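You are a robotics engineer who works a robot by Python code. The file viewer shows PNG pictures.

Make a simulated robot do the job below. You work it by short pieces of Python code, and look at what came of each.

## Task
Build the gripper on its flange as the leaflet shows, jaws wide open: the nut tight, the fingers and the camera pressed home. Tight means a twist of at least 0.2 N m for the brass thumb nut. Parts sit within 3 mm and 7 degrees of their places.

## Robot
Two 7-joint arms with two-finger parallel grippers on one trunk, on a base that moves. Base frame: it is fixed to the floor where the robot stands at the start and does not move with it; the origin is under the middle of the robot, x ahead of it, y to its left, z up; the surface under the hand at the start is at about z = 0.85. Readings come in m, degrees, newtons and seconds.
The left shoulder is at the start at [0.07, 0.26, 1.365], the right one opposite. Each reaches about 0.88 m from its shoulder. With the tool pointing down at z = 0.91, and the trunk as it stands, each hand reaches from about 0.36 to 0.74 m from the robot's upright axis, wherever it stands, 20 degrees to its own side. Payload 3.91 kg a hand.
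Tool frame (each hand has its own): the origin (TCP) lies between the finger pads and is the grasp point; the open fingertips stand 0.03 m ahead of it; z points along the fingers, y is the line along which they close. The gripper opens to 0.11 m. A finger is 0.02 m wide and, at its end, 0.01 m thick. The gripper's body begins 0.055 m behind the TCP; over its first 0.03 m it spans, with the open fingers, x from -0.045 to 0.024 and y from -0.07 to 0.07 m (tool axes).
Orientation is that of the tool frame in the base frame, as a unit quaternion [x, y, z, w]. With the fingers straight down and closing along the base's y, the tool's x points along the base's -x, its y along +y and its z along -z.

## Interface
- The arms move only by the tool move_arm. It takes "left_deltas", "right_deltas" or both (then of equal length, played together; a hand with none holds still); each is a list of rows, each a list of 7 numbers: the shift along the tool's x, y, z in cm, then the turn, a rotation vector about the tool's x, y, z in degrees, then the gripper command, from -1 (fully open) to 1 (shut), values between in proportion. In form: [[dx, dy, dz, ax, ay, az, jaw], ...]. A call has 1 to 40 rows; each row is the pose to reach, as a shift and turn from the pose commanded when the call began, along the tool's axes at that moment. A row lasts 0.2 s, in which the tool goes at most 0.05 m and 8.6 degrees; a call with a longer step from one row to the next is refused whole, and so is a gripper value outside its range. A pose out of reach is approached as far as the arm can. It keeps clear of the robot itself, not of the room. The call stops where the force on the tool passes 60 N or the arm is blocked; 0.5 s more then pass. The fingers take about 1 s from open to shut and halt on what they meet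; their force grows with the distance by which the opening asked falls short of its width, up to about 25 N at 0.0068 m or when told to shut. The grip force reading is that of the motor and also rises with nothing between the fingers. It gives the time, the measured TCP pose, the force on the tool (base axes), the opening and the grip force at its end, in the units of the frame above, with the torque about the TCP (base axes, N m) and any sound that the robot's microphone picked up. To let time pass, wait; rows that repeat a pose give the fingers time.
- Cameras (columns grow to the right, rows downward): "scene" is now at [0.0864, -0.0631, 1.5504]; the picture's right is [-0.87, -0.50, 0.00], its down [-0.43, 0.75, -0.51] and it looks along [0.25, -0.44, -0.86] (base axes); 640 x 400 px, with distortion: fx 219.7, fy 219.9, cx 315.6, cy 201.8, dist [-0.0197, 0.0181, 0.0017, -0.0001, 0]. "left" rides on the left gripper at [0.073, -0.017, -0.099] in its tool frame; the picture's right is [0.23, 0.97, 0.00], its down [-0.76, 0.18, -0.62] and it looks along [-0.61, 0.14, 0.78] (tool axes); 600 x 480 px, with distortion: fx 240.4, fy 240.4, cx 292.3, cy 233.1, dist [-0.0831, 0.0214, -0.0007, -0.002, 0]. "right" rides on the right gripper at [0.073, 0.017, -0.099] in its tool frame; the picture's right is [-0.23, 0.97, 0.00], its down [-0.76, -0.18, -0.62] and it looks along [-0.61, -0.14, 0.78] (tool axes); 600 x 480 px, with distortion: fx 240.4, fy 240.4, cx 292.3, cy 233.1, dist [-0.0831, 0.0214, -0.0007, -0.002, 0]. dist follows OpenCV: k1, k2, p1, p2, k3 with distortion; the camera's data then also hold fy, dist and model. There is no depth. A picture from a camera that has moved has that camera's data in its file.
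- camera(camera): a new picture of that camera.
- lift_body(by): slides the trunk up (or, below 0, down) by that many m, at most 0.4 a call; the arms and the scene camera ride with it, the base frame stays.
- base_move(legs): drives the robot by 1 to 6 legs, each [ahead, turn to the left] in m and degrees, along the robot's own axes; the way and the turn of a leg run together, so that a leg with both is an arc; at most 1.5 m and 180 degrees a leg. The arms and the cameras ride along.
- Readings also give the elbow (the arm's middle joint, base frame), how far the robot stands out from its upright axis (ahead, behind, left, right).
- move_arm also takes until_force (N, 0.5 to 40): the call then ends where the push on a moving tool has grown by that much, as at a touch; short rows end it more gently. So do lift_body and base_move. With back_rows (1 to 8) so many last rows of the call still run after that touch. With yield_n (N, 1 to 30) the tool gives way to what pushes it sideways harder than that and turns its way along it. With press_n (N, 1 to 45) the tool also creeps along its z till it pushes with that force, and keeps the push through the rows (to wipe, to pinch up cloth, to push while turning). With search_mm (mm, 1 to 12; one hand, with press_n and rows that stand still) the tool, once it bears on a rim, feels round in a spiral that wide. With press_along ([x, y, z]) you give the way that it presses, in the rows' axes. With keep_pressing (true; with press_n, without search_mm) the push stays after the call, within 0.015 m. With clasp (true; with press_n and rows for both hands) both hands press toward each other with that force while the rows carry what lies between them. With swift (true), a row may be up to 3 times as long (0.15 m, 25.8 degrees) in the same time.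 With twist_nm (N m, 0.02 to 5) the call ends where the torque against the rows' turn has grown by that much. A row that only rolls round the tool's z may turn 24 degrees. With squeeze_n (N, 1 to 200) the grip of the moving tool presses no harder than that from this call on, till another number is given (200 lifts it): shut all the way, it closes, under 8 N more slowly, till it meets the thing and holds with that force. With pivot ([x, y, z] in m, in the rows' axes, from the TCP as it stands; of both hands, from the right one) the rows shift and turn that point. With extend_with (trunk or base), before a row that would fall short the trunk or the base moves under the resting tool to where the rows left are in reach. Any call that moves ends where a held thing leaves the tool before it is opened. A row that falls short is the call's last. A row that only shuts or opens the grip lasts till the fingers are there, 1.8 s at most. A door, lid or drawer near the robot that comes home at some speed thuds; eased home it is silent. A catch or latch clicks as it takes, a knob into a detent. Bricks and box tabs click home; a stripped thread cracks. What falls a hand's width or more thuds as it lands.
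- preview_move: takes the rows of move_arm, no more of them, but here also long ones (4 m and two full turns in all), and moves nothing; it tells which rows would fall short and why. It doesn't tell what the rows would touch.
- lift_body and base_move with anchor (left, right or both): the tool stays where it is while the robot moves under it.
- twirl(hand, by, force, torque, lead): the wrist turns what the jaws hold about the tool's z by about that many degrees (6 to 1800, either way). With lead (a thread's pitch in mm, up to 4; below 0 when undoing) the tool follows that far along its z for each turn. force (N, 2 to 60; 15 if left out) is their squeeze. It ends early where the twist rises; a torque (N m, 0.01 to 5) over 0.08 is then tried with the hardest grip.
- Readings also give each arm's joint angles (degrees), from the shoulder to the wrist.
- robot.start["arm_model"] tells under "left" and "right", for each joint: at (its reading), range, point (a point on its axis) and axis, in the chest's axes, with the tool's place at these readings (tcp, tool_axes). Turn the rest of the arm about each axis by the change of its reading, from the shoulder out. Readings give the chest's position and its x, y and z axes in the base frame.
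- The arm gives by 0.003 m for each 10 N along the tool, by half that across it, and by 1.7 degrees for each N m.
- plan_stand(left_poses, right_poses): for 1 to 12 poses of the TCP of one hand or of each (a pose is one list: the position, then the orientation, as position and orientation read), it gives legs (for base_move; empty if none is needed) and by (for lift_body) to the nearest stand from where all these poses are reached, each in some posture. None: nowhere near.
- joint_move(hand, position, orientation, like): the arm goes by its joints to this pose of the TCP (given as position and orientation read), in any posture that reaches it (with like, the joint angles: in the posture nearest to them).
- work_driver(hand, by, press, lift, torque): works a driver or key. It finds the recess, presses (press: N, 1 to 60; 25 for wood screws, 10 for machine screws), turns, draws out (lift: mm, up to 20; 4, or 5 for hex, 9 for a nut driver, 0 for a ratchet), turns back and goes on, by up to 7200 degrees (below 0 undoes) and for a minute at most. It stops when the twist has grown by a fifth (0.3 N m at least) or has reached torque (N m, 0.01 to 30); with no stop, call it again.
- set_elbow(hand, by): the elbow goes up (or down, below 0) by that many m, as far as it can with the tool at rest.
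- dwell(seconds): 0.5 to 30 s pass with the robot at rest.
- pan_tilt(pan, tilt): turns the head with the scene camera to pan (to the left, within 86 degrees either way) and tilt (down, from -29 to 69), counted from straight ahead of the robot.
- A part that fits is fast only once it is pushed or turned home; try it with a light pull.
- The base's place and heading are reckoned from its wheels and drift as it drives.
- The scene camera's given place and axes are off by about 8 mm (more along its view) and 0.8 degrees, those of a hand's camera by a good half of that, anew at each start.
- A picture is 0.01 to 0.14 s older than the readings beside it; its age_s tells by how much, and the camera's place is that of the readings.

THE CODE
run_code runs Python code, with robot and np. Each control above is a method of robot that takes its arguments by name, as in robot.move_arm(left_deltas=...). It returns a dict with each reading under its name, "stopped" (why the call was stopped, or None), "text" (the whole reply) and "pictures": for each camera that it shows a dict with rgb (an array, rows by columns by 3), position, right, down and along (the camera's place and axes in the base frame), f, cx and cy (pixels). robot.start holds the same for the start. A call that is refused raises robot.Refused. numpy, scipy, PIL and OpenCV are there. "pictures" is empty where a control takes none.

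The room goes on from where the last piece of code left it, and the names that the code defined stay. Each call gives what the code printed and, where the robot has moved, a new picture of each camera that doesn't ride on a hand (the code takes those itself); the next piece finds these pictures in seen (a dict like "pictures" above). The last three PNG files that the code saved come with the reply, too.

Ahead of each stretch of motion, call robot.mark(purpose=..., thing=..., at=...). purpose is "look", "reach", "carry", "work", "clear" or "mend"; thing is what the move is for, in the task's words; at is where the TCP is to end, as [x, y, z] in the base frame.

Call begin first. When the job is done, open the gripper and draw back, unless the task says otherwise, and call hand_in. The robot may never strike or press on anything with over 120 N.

Request:
begin()

```text
The code runs in /workdir/runs/start0.
clock: 0.0
left_position: [0.3148, -0.0327, 1.231]
left_orientation: [0.0, 1.0, 0.001, 0.0]
left_contact_force: [-0.1, -0.9, -0.3]
left_ft_torque: [0.02, 0.03, -0.02]
left_gripper_width: 0.11
left_finger_force: 0.1
left_joint angles: [114.9, -6.3, -84.8, 121.3, -78.4, 22.1, -139.0]
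left_elbow: [0.4047, 0.1878, 1.5227]
right_position: [0.3305, -0.4719, 1.2272]
right_orientation: [0.001, 1.0, 0.0, 0.0]
right_contact_force: [1.9, 0.3, -0.5]
right_ft_torque: [-0.03, -0.01, 0.03]
right_gripper_width: 0.1099
right_finger_force: 0.0
right_joint angles: [-8.0, 117.8, 12.2, 132.6, -72.6, 21.9, 141.0]
right_elbow: [0.1269, -0.5918, 1.54]
trunk travel left (down, up): [-0.875, 0.065]
robot x, y, heading: [-0.0003, -0.0008, 0.1]
stands out: [0.49, 0.284, 0.323, 0.676]
chest position: [-0.0006, -0.001, 1.3645]
chest axes: [[1.0, 0.0, -0.0001], [0.0, 1.0, 0.0003], [0.0001, -0.0003, 1.0]]
head pan, tilt: [-60.0, 59.6]
at 0 s; pictures: scene
```

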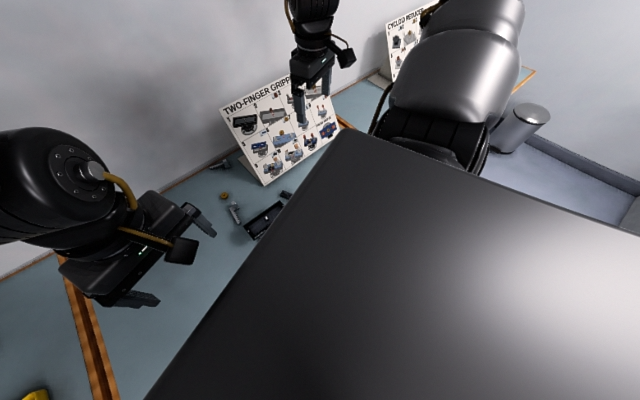

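```python
from PIL import Image
import cv2, json
print(robot.start.keys())
for k,v in robot.start.items():
    if k not in ('pictures','text'): print(k, v)
def save(p,name,scale=1):
    im=Image.fromarray(p['rgb'])
    if scale!=1: im=im.resize((int(im.width*scale),int(im.height*scale)),Image.LANCZOS)
    im.save(name)
P={}
for c in ['scene','left','right']:
    r=robot.camera(camera=c)
    P[c]=r['pictures'][c]
    print(c,{k:v for k,v in P[c].items() if k!='rgb'})
    save(P[c],c+'.png',2)
```

```text
dict_keys(['stopped', 'text', 'clock', 'left_position', 'left_orientation', 'left_contact_force', 'left_ft_torque', 'left_gripper_width', 'left_finger_force', 'left_joint angles', 'left_elbow', 'right_position', 'right_orientation', 'right_contact_force', 'right_ft_torque', 'right_gripper_width', 'right_finger_force', 'right_joint angles', 'right_elbow', 'trunk travel left (down, up)', 'robot x, y, heading', 'stands out', 'chest position', 'chest axes', 'head pan, tilt', 'pictures', 'arm_model'])
stopped None
clock 0.0
left_position [0.3148, -0.0327, 1.231]
left_orientation [0.0, 1.0, 0.001, 0.0]
left_contact_force [-0.1, -0.9, -0.3]
left_ft_torque [0.02, 0.03, -0.02]
left_gripper_width 0.11
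left_finger_force 0.1
left_joint angles [114.9, -6.3, -84.8, 121.3, -78.4, 22.1, -139.0]
left_elbow [0.4047, 0.1878, 1.5227]
right_position [0.3305, -0.4719, 1.2272]
right_orientation [0.001, 1.0, 0.0, 0.0]
right_contact_force [1.9, 0.3, -0.5]
right_ft_torque [-0.03, -0.01, 0.03]
right_gripper_width 0.1099
right_finger_force 0.0
right_joint angles [-8.0, 117.8, 12.2, 132.6, -72.6, 21.9, 141.0]
right_elbow [0.1269, -0.5918, 1.54]
trunk travel left (down, up) [-0.875, 0.065]
robot x, y, heading [-0.0003, -0.0008, 0.1]
stands out [0.49, 0.284, 0.323, 0.676]
chest position [-0.0006, -0.001, 1.3645]
chest axes [[1.0, 0.0, -0.0001], [0.0, 1.0, 0.0003], [0.0001, -0.0003, 1.0]]
head pan, tilt [-60.0, 59.6]
arm_model {'left': {'at': [114.9, -6.3, -84.81, 121.29, -78.36, 22.13, -138.98], 'range': [[-66.0, 170.0], [-23.0, 147.0], [-147.0, 147.0], [2.0, 144.0], [-84.0, 84.0], [-115.0, 115.0], [-172.0, 172.0]], 'point': [[0.0698, 0.1881, 0.0], [0.0698, 0.2605, 0.0], [0.1722, 0.2481, 0.0475], [0.4067, 0.1883, 0.1596], [0.2925, -0.0136, 0.128], [0.3145, -0.0328, 0.0562], [0.3145, -0.0328, 0.0012]], 'axis': [[0.0, -1.0, 0.0003], [-0.4212, 0.0002, 0.907], [-0.9015, 0.1096, -0.4187], [0.4105, -0.0901, -0.9074], [-0.6992, 0.6077, -0.3766], [0.6562, 0.7546, -0.0004], [0.0004, 0.0002, 1.0]], 'slides': [False, False, False, False, False, False, False], 'tcp': [0.3145, -0.0328, -0.1338], 'tool_axes': [[-1.0, -0.0002, 0.0004], [-0.0002, 1.0, -0.0002], [-0.0004, -0.0002, -1.0]]}, 'right': {'at': [-8.04, 117.85, 12.24, 132.56, -72.63, 21.95, 140.97], 'range': [[-66.0, 170.0], [-23.0, 147.0], [-147.0, 147.0], [2.0, 144.0], [-84.0, 84.0], [-115.0, 115.0], [-172.0, 172.0]], 'point': [[0.0698, -0.1874, 0.0001], [0.0698, -0.2598, 0.0001], [0.0772, -0.3602, 0.0527], [0.1254, -0.5913, 0.1768], [0.3073,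 -0.4537, 0.1241], [0.3298, -0.4719, 0.0522], [0.3299, -0.4719, -0.0028]], 'axis': [[0.0, -1.0, 0.0003], [-0.9902, 0.0, 0.1398], [0.0653, -0.8841, 0.4628], [-0.0892, 0.4567, 0.8851], [0.7204, -0.5841, 0.374], [0.6298, 0.7767, 0.0], [0.0002, -0.0002, -1.0]], 'slides': [False, False, False, False, False, False, False], 'tcp': [0.3299, -0.472, -0.1378], 'tool_axes': [[-1.0, 0.0001, -0.0002], [0.0001, 1.0, -0.0002], [0.0002, -0.0002, -1.0]]}}
scene {'position': array([ 0.0864, -0.0631,  1.5504]), 'right': array([-0.8658, -0.5004,  0.    ]), 'down': array([-0.4316,  0.7466, -0.5063]), 'along': array([ 0.2534, -0.4383, -0.8624]), 'f': 219.7, 'cx': 315.6, 'cy': 201.8, 'fy': 219.9, 'dist': array([-0.0197,  0.0181,  0.0017, -0.0001,  0.    ]), 'model': 'radial', 'age_s': 0.024}
left {'position': array([ 0.2418, -0.0497,  1.3283]), 'right': array([-2.271e-01,  9.739e-01,  1.000e-04]), 'down': array([0.7623, 0.1778, 0.6223]), 'along': array([ 0.606 ,  0.1414, -0.7828]), 'f': 240.4, 'cx': 292.3, 'cy': 233.1, 'fy': 240.4, 'dist': array([-0.0831,  0.0214, -0.0007, -0.002 ,  0.    ]), 'model': 'radial', 'age_s': 0.033}
right {'position': array([ 0.2575, -0.4552,  1.3249]), 'right': array([0.2287, 0.9735, 0.0012]), 'down': array([ 0.7621, -0.1798,  0.622 ]), 'along': array([ 0.6057, -0.1413, -0.7829]), 'f': 240.4, 'cx': 292.3, 'cy': 233.1, 'fy': 240.4, 'dist': array([-0.0831,  0.0214, -0.0007, -0.002 ,  0.    ]), 'model': 'radial', 'age_s': 0.041}
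at 0 s; pictures: scene.png, left.png, right.png
```

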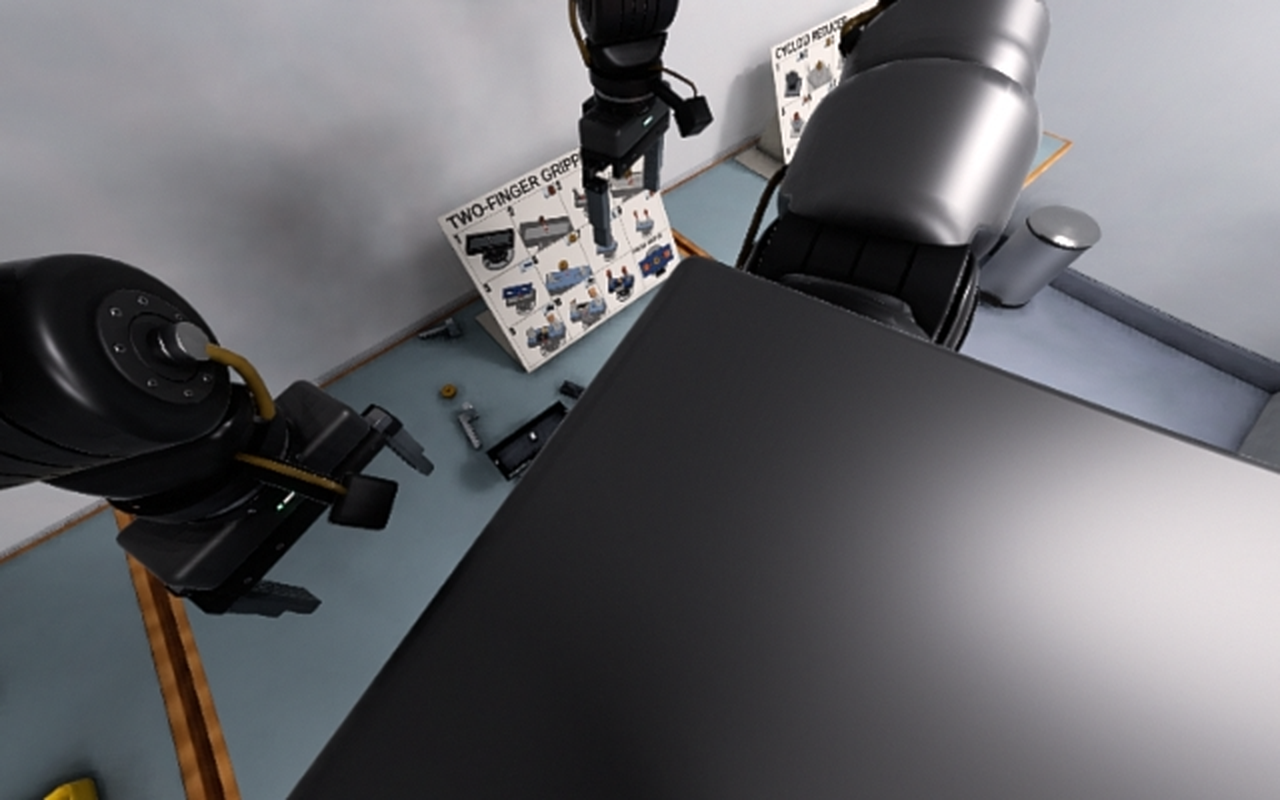

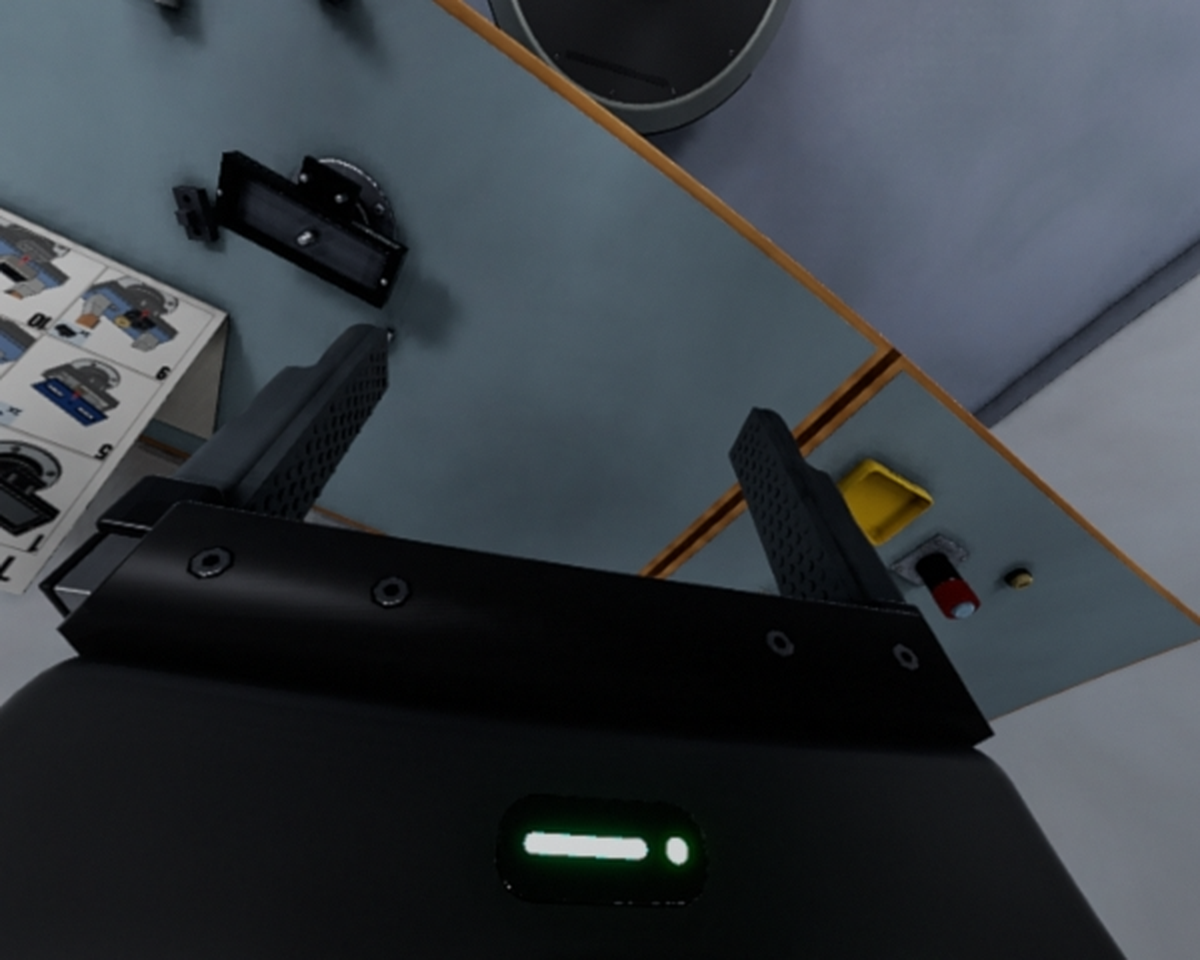

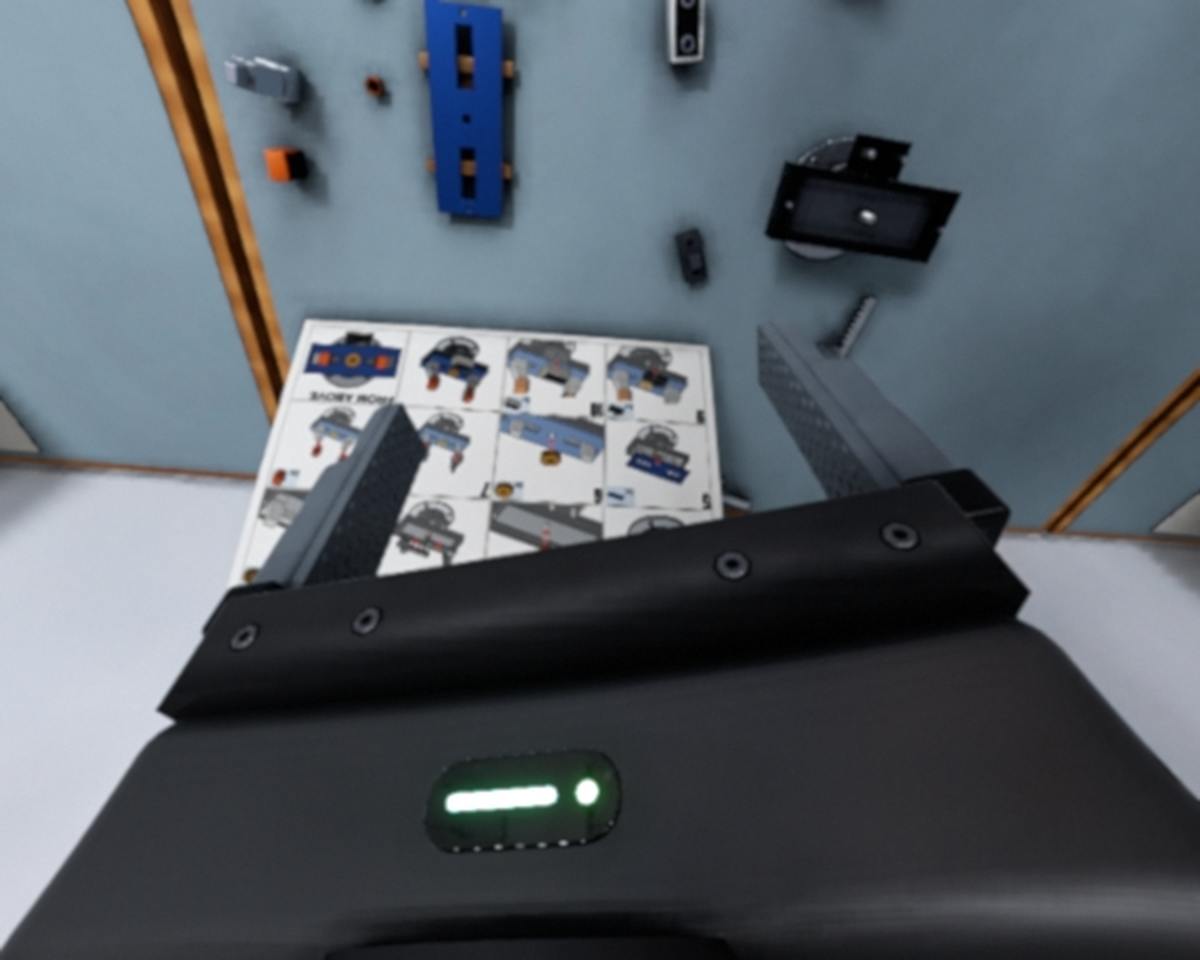

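```python
from scipy.spatial.transform import Rotation as Rot
np.set_printoptions(precision=4,suppress=True,linewidth=160)
def K(p): return np.array([[p['f'],0,p['cx']],[0,p.get('fy',p['f']),p['cy']],[0,0,1]])
def ray(p,u,v):
    xy=cv2.undistortPointsIter(np.array([[[u,v]]],float),K(p),np.array(p['dist']),None,None,(3,100,1e-9))[0,0]
    d=xy[0]*p['right']+xy[1]*p['down']+p['along']
    return d/np.linalg.norm(d)
def onz(p,u,v,z=0.85):
    d=ray(p,u,v); t=(z-p['position'][2])/d[2]
    return p['position']+t*d
def proj(p,X):
    X=np.atleast_2d(np.array(X,float))-p['position']
    c=np.stack([X@p['right'],X@p['down'],X@p['along']],1)
    uv,_=cv2.projectPoints(c,np.zeros(3),np.zeros(3),K(p),np.array(p['dist']))
    return uv[:,0,:]
def tri(*obs):
    A=np.zeros((3,3));b=np.zeros(3)
    for p,u,v in obs:
        d=ray(p,u,v);M=np.eye(3)-np.outer(d,d);A+=M;b+=M@p['position']
    X=np.linalg.solve(A,b)
    return X,[np.round(proj(p,X)[0]-[u,v],1) for p,u,v in obs]
def crop(p,box,name,scale=6,gamma=1.0):
    a=p['rgb'].astype(float)/255
    a=(a**gamma*255).astype(np.uint8)
    im=Image.fromarray(a).crop(box)
    im=im.resize((int(im.width*scale),int(im.height*scale)),Image.BICUBIC); im.save(name)
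P0=dict(P)
L,R_,S=P['left'],P['right'],P['scene']
print('table near edge',onz(L,217,0),onz(L,448,177),onz(L,599,313))
print('housing',tri((L,153,118),(R_,434,108),(S,267,219)))
for n,(u,v) in dict(plate=(233,59),finger=(131,40),pad=(143,82),pin=(187,43),cam=(343,15),brk=(346,128),rack=(428,163),leafL=(354,173),leafR=(152,160)).items():
    print(n,onz(R_,u,v))
print('leaflet corners')
print(tri((S,264,186),(R_,354,173),(L,114,157)))
crop(S,(210,60,350,200),'a.png',8)
crop(R_,(110,150,370,300),'b.png',5)
```

```text
table near edge [ 0.2053 -0.1726  0.85  ] [0.3789 0.3376 0.85  ] [0.7296 1.3031 0.85  ]
housing (array([ 0.3775, -0.2514,  0.9164]), [array([-0.4, -0.8]), array([-0.3, -0.4]), array([-0.7, -0. ])])
plate [ 0.2466 -0.5518  0.85  ]
finger [ 0.1808 -0.7015  0.85  ]
pad [ 0.2381 -0.7167  0.85  ]
pin [ 0.2076 -0.6156  0.85  ]
cam [ 0.2308 -0.3684  0.85  ]
brk [ 0.4001 -0.383   0.85  ]
rack [ 0.5071 -0.2189  0.85  ]
leafL [ 0.4963 -0.3758  0.85  ]
leafR [ 0.3688 -0.7805  0.85  ]
leaflet corners
(array([ 0.4973, -0.3765,  0.8515]), [array([-0.1,  0.9]), array([-0.1,  0.8]), array([-1.3, -0.2])])
at 0 s; pictures: a.png, b.png
```

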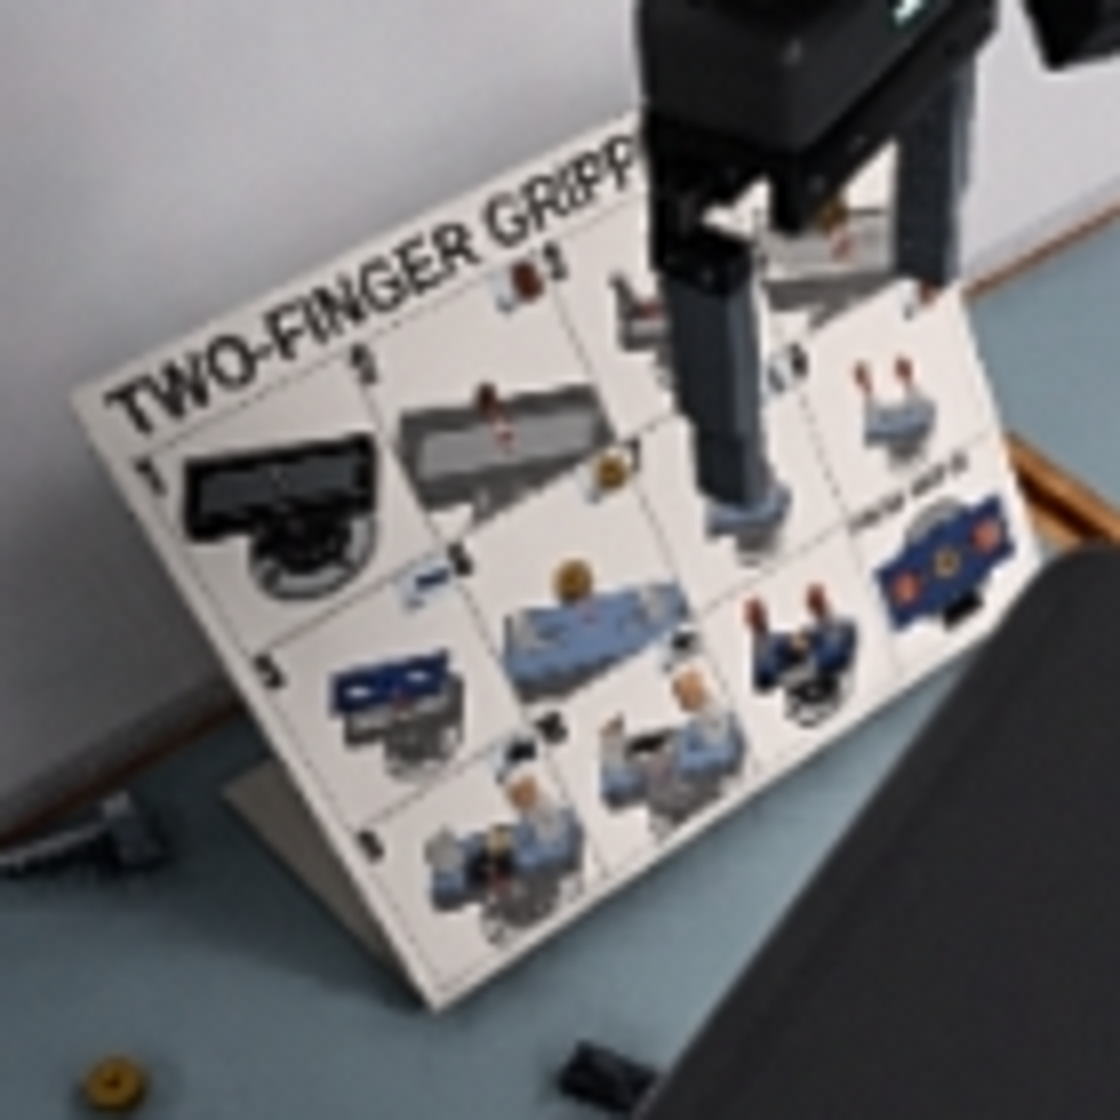

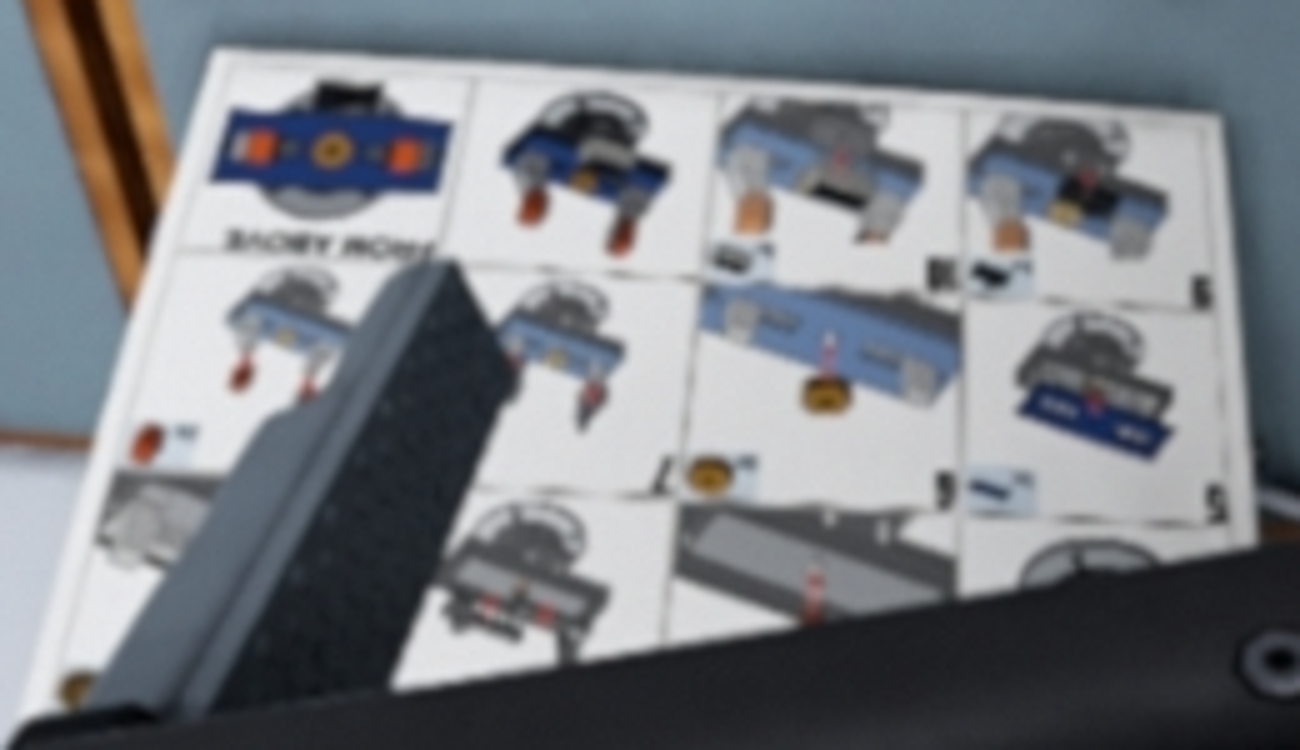

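```python
BL=np.array([0.4973,-0.3765,0.85]);BR=onz(R_,152,160)
h=(BR-BL)/np.linalg.norm(BR-BL)
d=ray(S,220,108);t=((BL-S['position'])@h)/(d@h);TL=S['position']+t*d
print(h,TL,np.linalg.norm(TL-BL),np.degrees(np.arcsin((TL-BL)[2]/np.linalg.norm(TL-BL))))
print('nut',onz(S,224,196,0.86),'rack2',onz(S,221,165,0.86),'rack1',onz(S,234,212,0.86))
crop(R_,(100,0,370,150),'a.png',5,0.7)
crop(R_,(330,50,500,190),'b.png',7,0.6)
crop(L,(50,0,220,180),'c.png',6,0.5)
```

```text
[-0.3031 -0.953  -0.    ] [ 0.6202 -0.4156  1.1296] 0.3079551016479141 65.23703090685412
nut [ 0.5963 -0.2657  0.86  ] rack2 [ 0.7085 -0.372   0.86  ] rack1 [ 0.5195 -0.2326  0.86  ]
at 0 s; pictures: a.png, b.png, c.png
```

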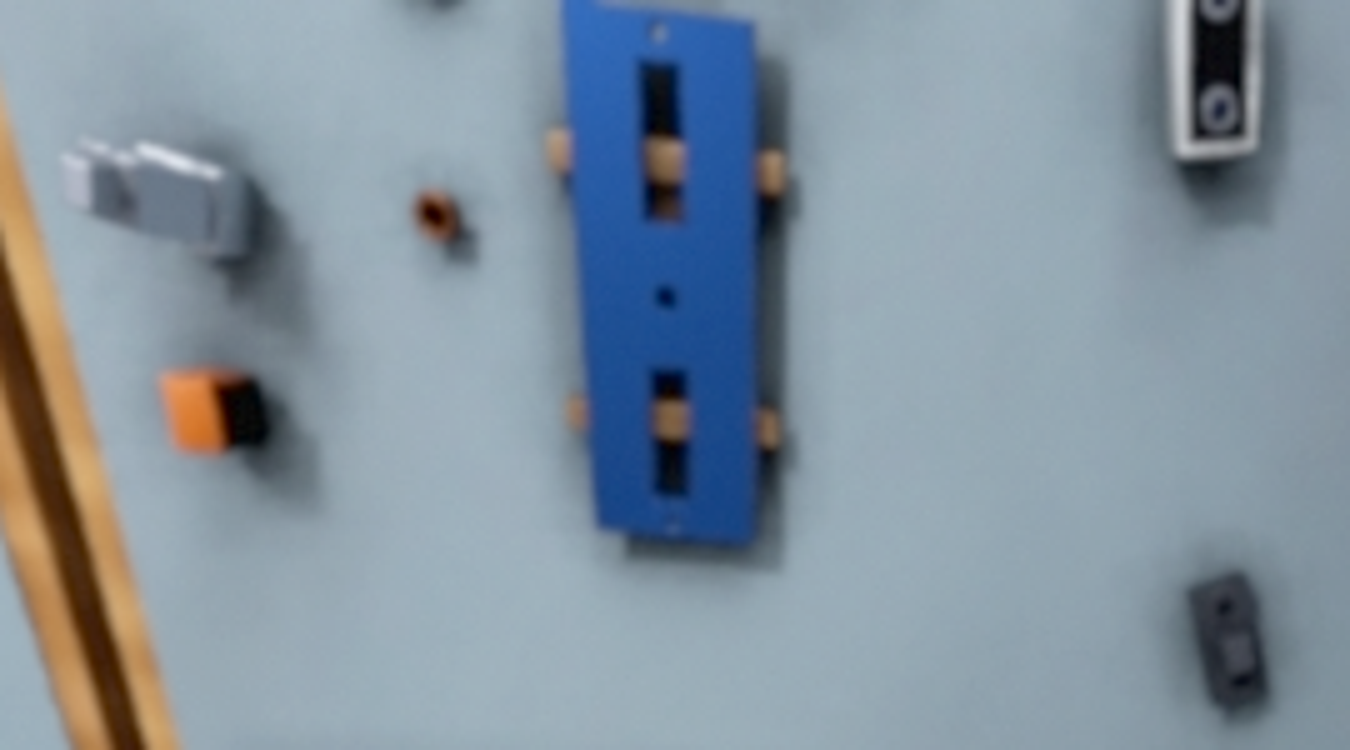

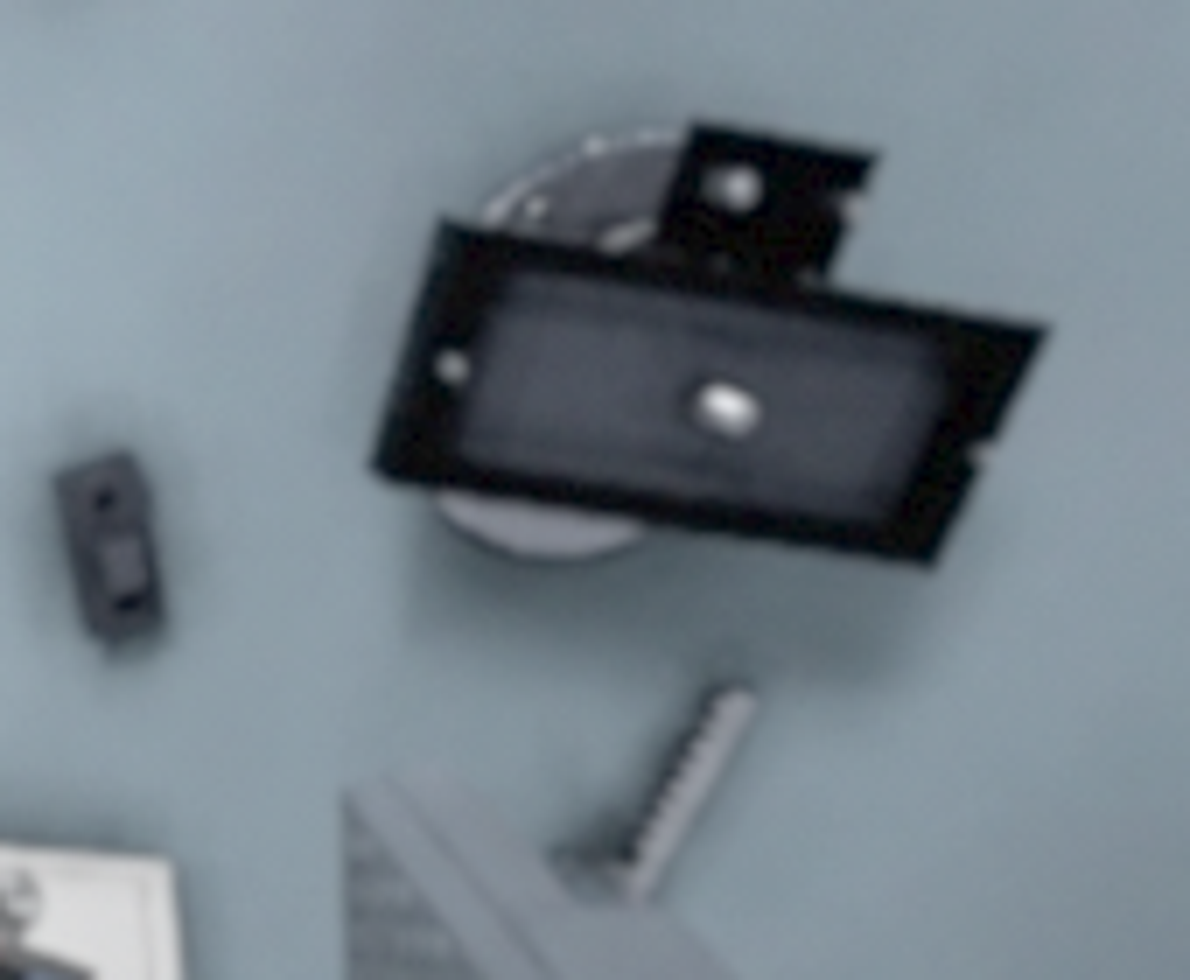

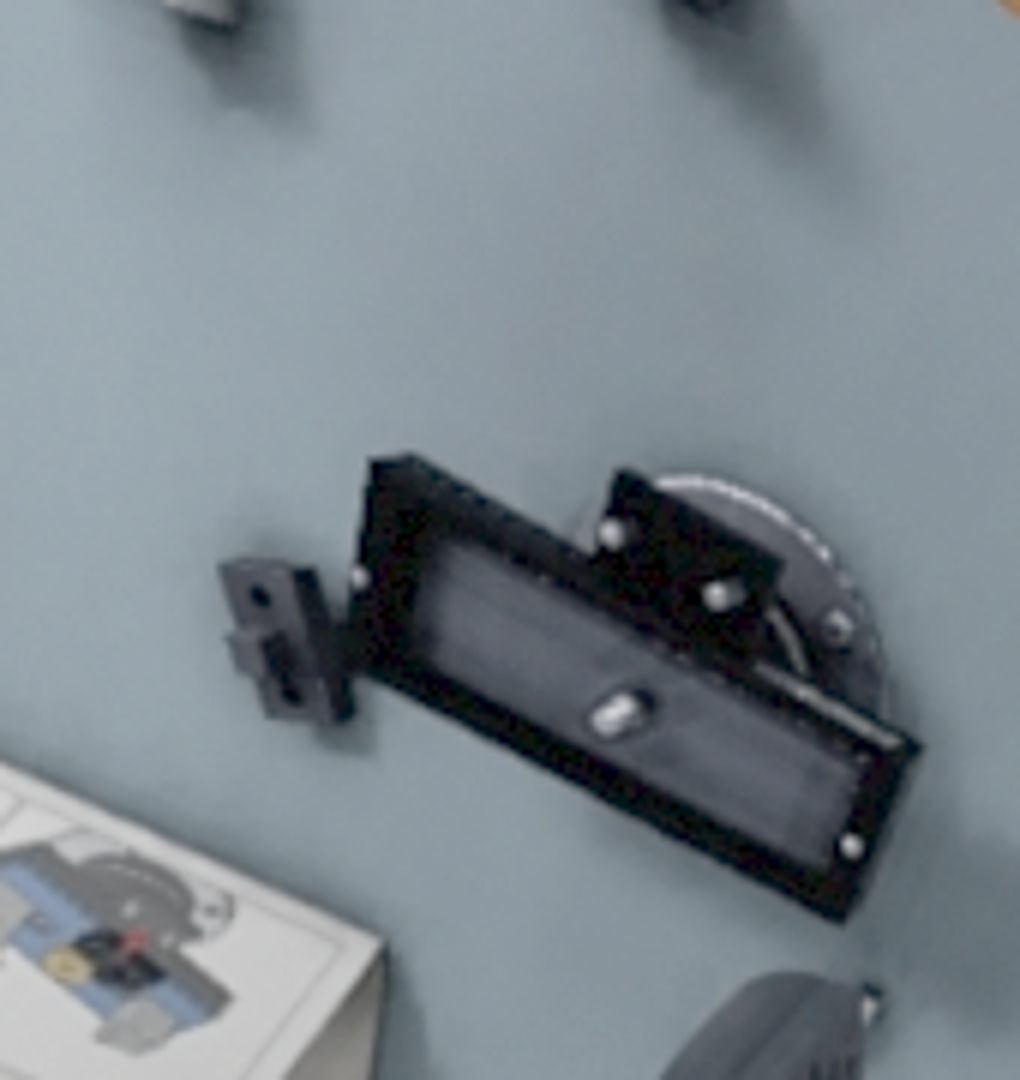

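```python
import pickle, time
from scipy.spatial.transform import Slerp
CAM={'left':dict(t=np.array([0.073,-0.017,-0.099])),'right':dict(t=np.array([0.073,0.017,-0.099]))}
st=dict(robot.start)
def upd(r):
    for k,v in r.items():
        if k not in('pictures',): st[k]=v
    return r
def pose(h): return np.array(st[h+'_position'],float),Rot.from_quat(st[h+'_orientation'])
for h in ['left','right']:
    p,Rr=pose(h);c=P0[h]
    CAM[h]['t']=Rr.inv().apply(c['position']-p)
    CAM[h]['R']=Rr.inv().as_matrix()@np.stack([c['right'],c['down'],c['along']],1)
    print(h,CAM[h])
LOG={}
def snap(h,name,scale=2,gamma=1.0,n=1):
    acc=[]
    for i in range(n):
        r=upd(robot.camera(camera=h));p=r['pictures'][h];acc.append(p['rgb'].astype(float))
    p=dict(p);p['rgb']=np.clip(np.mean(acc,0)+.5,0,255).astype(np.uint8);p['avg']=np.mean(acc,0)
    p['cam']=h
    if h!='scene':
        p['tp'],p['tR']=pose(h);p['w']=st[h+'_gripper_width']
    LOG[name]=p
    if scale: crop(p,(0,0,p['rgb'].shape[1],p['rgb'].shape[0]),name+'.png',scale,gamma)
    return p
for h in['left','right']:
    q=dict(P0[h]);q['tp'],q['tR']=pose(h);q['cam']=h;q['w']=0.11;LOG['start_'+h]=q
def Rdown(yaw,pitch=0):
    # fingers down; yaw about base z; pitch>0 swings the fingers away from the camera side
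    return Rot.from_euler('z',yaw,degrees=True)*Rot.from_euler('y',-pitch,degrees=True)*Rot.from_quat([0,1,0,0])
def jaw(w): return float(np.clip(1-2*w/0.11,-1,1))
JAW={'left':-1.,'right':-1.}
def rows_from(h,poses,base=None):
    p0,R0=base if base is not None else pose(h)
    out=[]
    for p,Rr,j in poses:
        out.append([*(R0.inv().apply(p-p0)*100),*np.degrees((R0.inv()*Rr).as_rotvec()),j])
    return [[float(x) for x in r] for r in out]
def path(h,wps,v=0.04,w=7.5,blend=0.03,base=None,j0=None):
    # wps: list of (pos,Rot,jaw); flowing path with rounded corners and eased ends
    p0,R0=base if base is not None else pose(h)
    pts=[(p0,R0,JAW[h] if j0 is None else j0)]+[(np.array(a,float),b,c) for a,b,c in wps]
    T=[0]
    for a,b in zip(pts[:-1],pts[1:]):
        T.append(T[-1]+max(np.linalg.norm(b[0]-a[0])/v,np.degrees((a[1].inv()*b[1]).magnitude())/w,abs(b[2]-a[2])/0.5,1e-3))
    T=np.array(T);tot=T[-1]
    sl=Slerp(T,Rot.concatenate([q[1] for q in pts]));PP=np.array([q[0] for q in pts]);JJ=[q[2] for q in pts]
    ramp=min(2.0,tot);n=max(2,int(np.ceil(tot+ramp)))
    vm=tot/(n-ramp) if n>ramp else 1
    def s_of(t):
        if t<ramp and t<=n/2: return vm*t*t/(2*ramp)
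        if t>n-ramp: return tot-vm*(n-t)**2/(2*ramp)
        return vm*(t-ramp/2)
    if n<2*ramp: s_of=lambda t: tot*(0.5-0.5*np.cos(np.pi*t/n))
    out=[]
    for i in range(1,n+1):
        s=float(np.clip(s_of(i),0,tot)); hw=min(blend/v,s,tot-s)
        ss=np.linspace(s-hw,s+hw,9)
        pos=np.array([np.interp(ss,T,PP[:,k]).mean() for k in range(3)])
        out.append((pos,sl(s),float(np.interp(s,T,JJ))))
    return out
def show(r,h):
    print('stopped:',r['stopped'],'| t',r.get('clock'))
    for k in ['position','orientation','contact_force','ft_torque','gripper_width','finger_force','joint angles']:
        print(' ',k,r.get(h+'_'+k),end=';')
    print()
    known=('clock','left_','right_','trunk','robot x','stands','chest','head')
    for line in r['text'].split('\n'):
        if not line.startswith(known): print('  >',line)
def go(h,wps,preview=False,v=0.04,w=7.5,blend=0.03,base=None,quiet=False,**kw):
    ps=path(h,wps,v,w,blend,base)
    rows=rows_from(h,ps,base)
    if preview:
        r=robot.preview_move(**{h+'_deltas':rows[:40]});print(len(rows),r['text']);return r
    assert len(rows)<=40,len(rows)
    r=upd(robot.move_arm(**{h+'_deltas':rows},**kw));JAW[h]=ps[-1][2]
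    if not quiet: show(r,h)
    return r
def tool_from_cam(h,pos,along,right):
    along=np.array(along)/np.linalg.norm(along);right=np.array(right)-along*(np.array(right)@along);right/=np.linalg.norm(right)
    Rc=np.stack([right,np.cross(along,right),along],1)
    Rt=Rot.from_matrix(Rc@CAM[h]['R'].T)
    return np.array(pos)-Rt.apply(CAM[h]['t']),Rt
hh=(BR-BL)/np.linalg.norm(BR-BL);up=(TL-BL)/np.linalg.norm(TL-BL);nn=np.cross(hh,up)
C=(BL+BR)/2+up*0.14
print(C,nn)
cp=C+nn*0.27+up*0.03
al=-nn*np.cos(np.radians(13))+up*np.sin(np.radians(13))
tp,tR=tool_from_cam('right',cp,al,-hh)
print(cp,tp,tR.as_matrix())
go('right',[(tp,tR,-1)],preview=True)
```

```text
left {'t': array([ 0.073 , -0.0168, -0.0973]), 'R': array([[ 0.2271, -0.7623, -0.606 ],
       [ 0.9739,  0.179 ,  0.1398],
       [ 0.0018, -0.6219,  0.7831]])}
right {'t': array([ 0.073 ,  0.0166, -0.0977]), 'R': array([[-0.2268, -0.7625, -0.606 ],
       [ 0.974 , -0.1783, -0.1401],
       [-0.0012, -0.622 ,  0.7829]])}
[ 0.4889 -0.5963  0.9771] [-0.8653  0.2753  0.4189]
[ 0.2673 -0.5258  1.1175] [ 0.3818 -0.5618  1.0903] [[-0.7822  0.1299  0.6093]
 [ 0.0109  0.9807 -0.1951]
 [-0.6229 -0.146  -0.7686]]
8 every row is in reach
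at 0 s; pictures: scene
```

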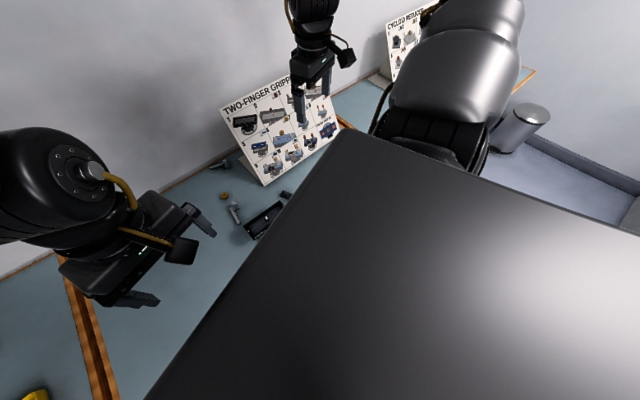

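```python
robot.mark(purpose='look',thing='leaflet',at=[float(x) for x in tp])
go('right',[(tp,tR,-1)])
p=snap('right','leaf1',0,n=4)
def rectify(p,name,x0=0,x1=0.425,y0=0,y1=0.31,res=3500,O=None):
    xs=np.arange(x0,x1,1/res);ys=np.arange(y1,y0,-1/res)
    X=BL[None,None]+xs[None,:,None]*hh+ys[:,None,None]*up
    uv=proj(p,X.reshape(-1,3)).reshape(len(ys),len(xs),2).astype(np.float32)
    im=cv2.remap(p['avg'].astype(np.float32),uv[...,0],uv[...,1],cv2.INTER_CUBIC)
    Image.fromarray(np.clip(im,0,255).astype(np.uint8)).save(name);return im
crop(p,(0,0,600,480),'a.png',2)
rectify(p,'b.png');
```

```text
stopped: None | t 2.1
  position [0.3811, -0.5626, 1.0891];  orientation [0.035, 0.939, -0.091, 0.329];  contact_force [0.7, 0.2, 0.1];  ft_torque [0.01, -0.05, -0.01];  gripper_width 0.1099;  finger_force 0.1;  joint angles [23.3, 104.4, -57.9, 129.7, -20.9, -34.9, 107.4];
  > right joints allow a turn about the tool's z of: [60.0, -280.0]
at 2 s; pictures: scene, a.png, b.png
```

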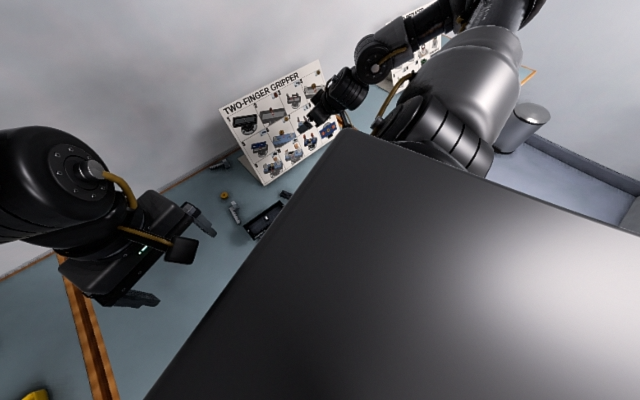

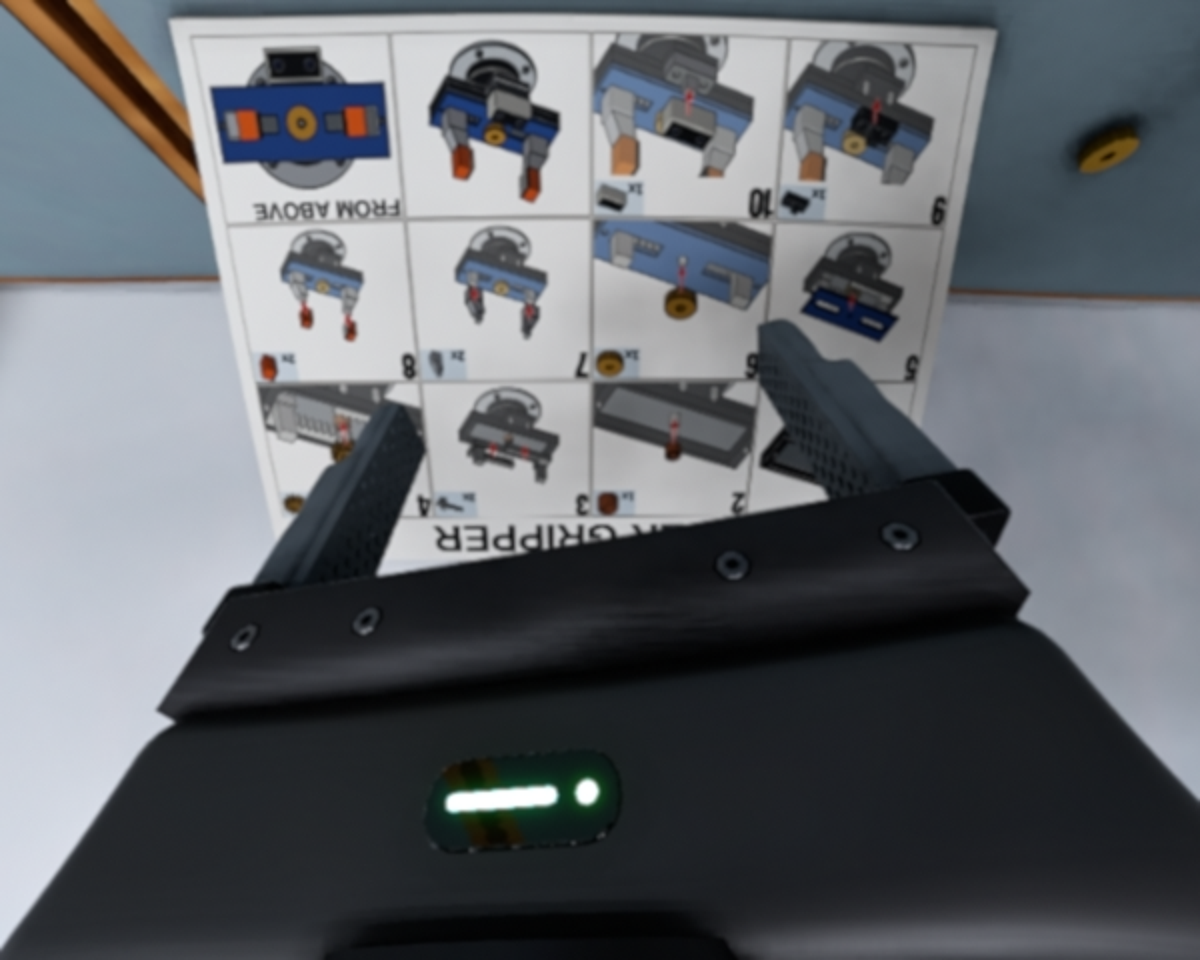

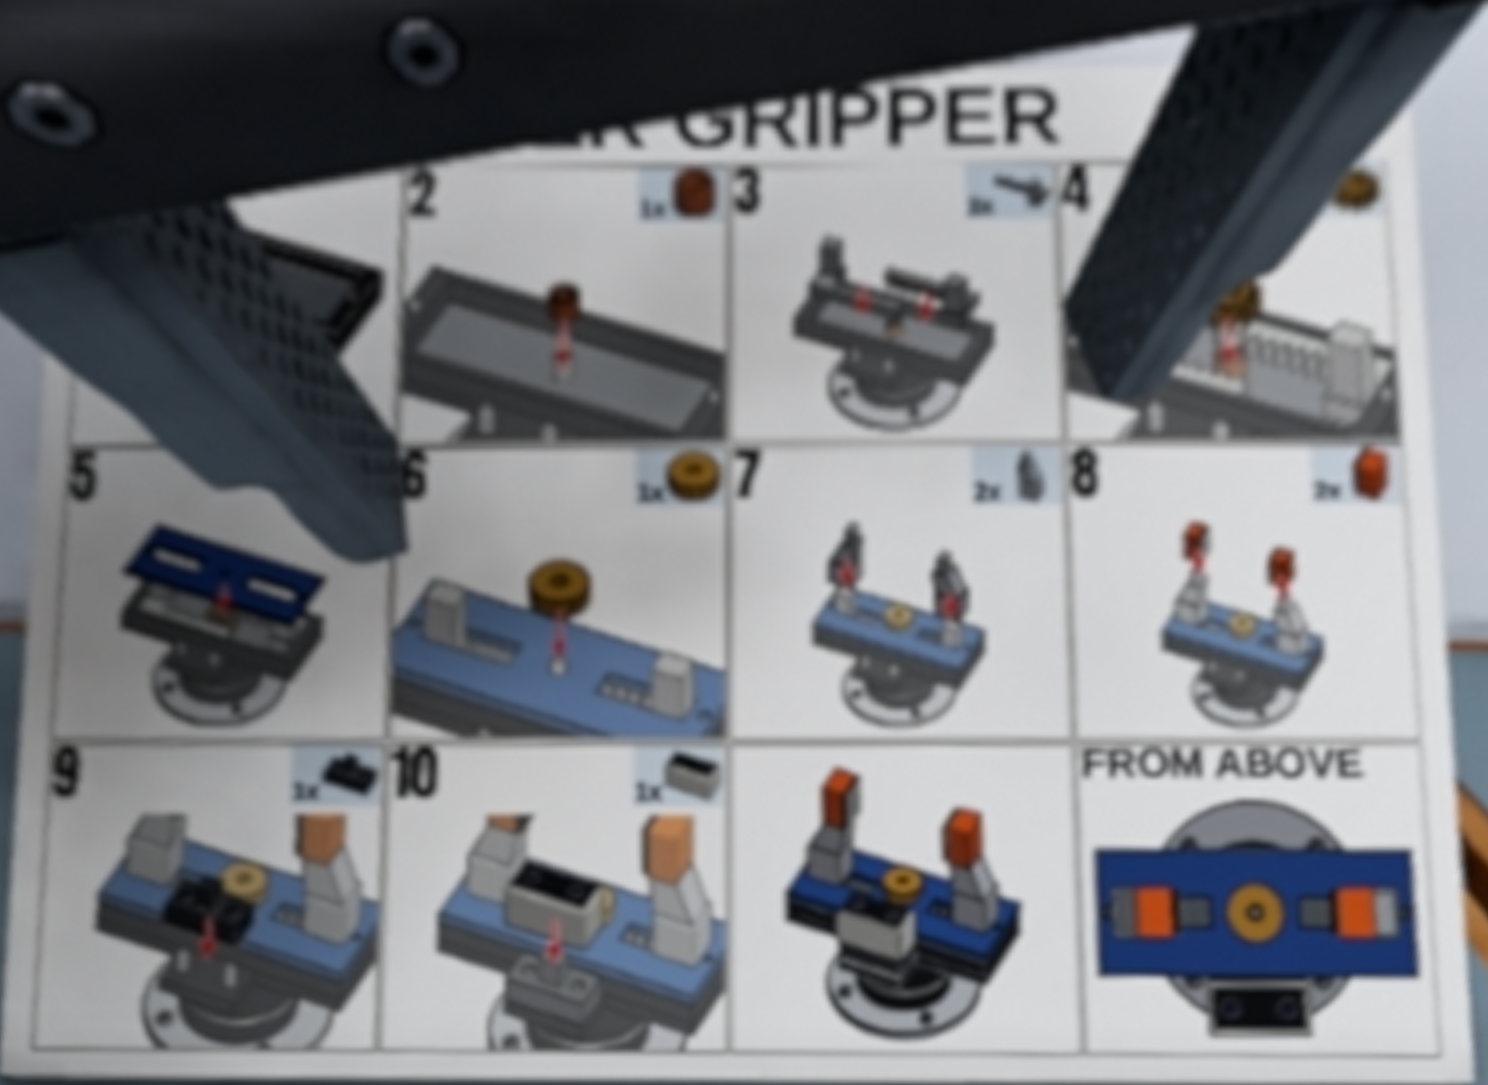

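```python
p=snap('right','leaf1',0,n=16)
from scipy.ndimage import gaussian_filter
def deconv(a,s=1.1,it=25):
    a=np.maximum(a.astype(float),1);e=a.copy()
    for i in range(it):
        e*=gaussian_filter(a/np.maximum(gaussian_filter(e,(s,s,0)),1e-3),(s,s,0))
    return e
q=dict(p);q['avg']=deconv(p['avg'],1.1,40)
rectify(q,'a.png',0.21,0.425,0.09,0.275,6500);
rectify(q,'b.png',0.21,0.425,0.0,0.1,7000);
rectify(q,'c.png',0.0,0.215,0.0,0.18,6500);
print(st['right_position'],p['tR'].inv().apply(p['position']-p['tp']))
```

```text
[0.3811, -0.5626, 1.0891] [ 0.0727  0.0179 -0.0987]
at 2 s; pictures: a.png, b.png, c.png
```

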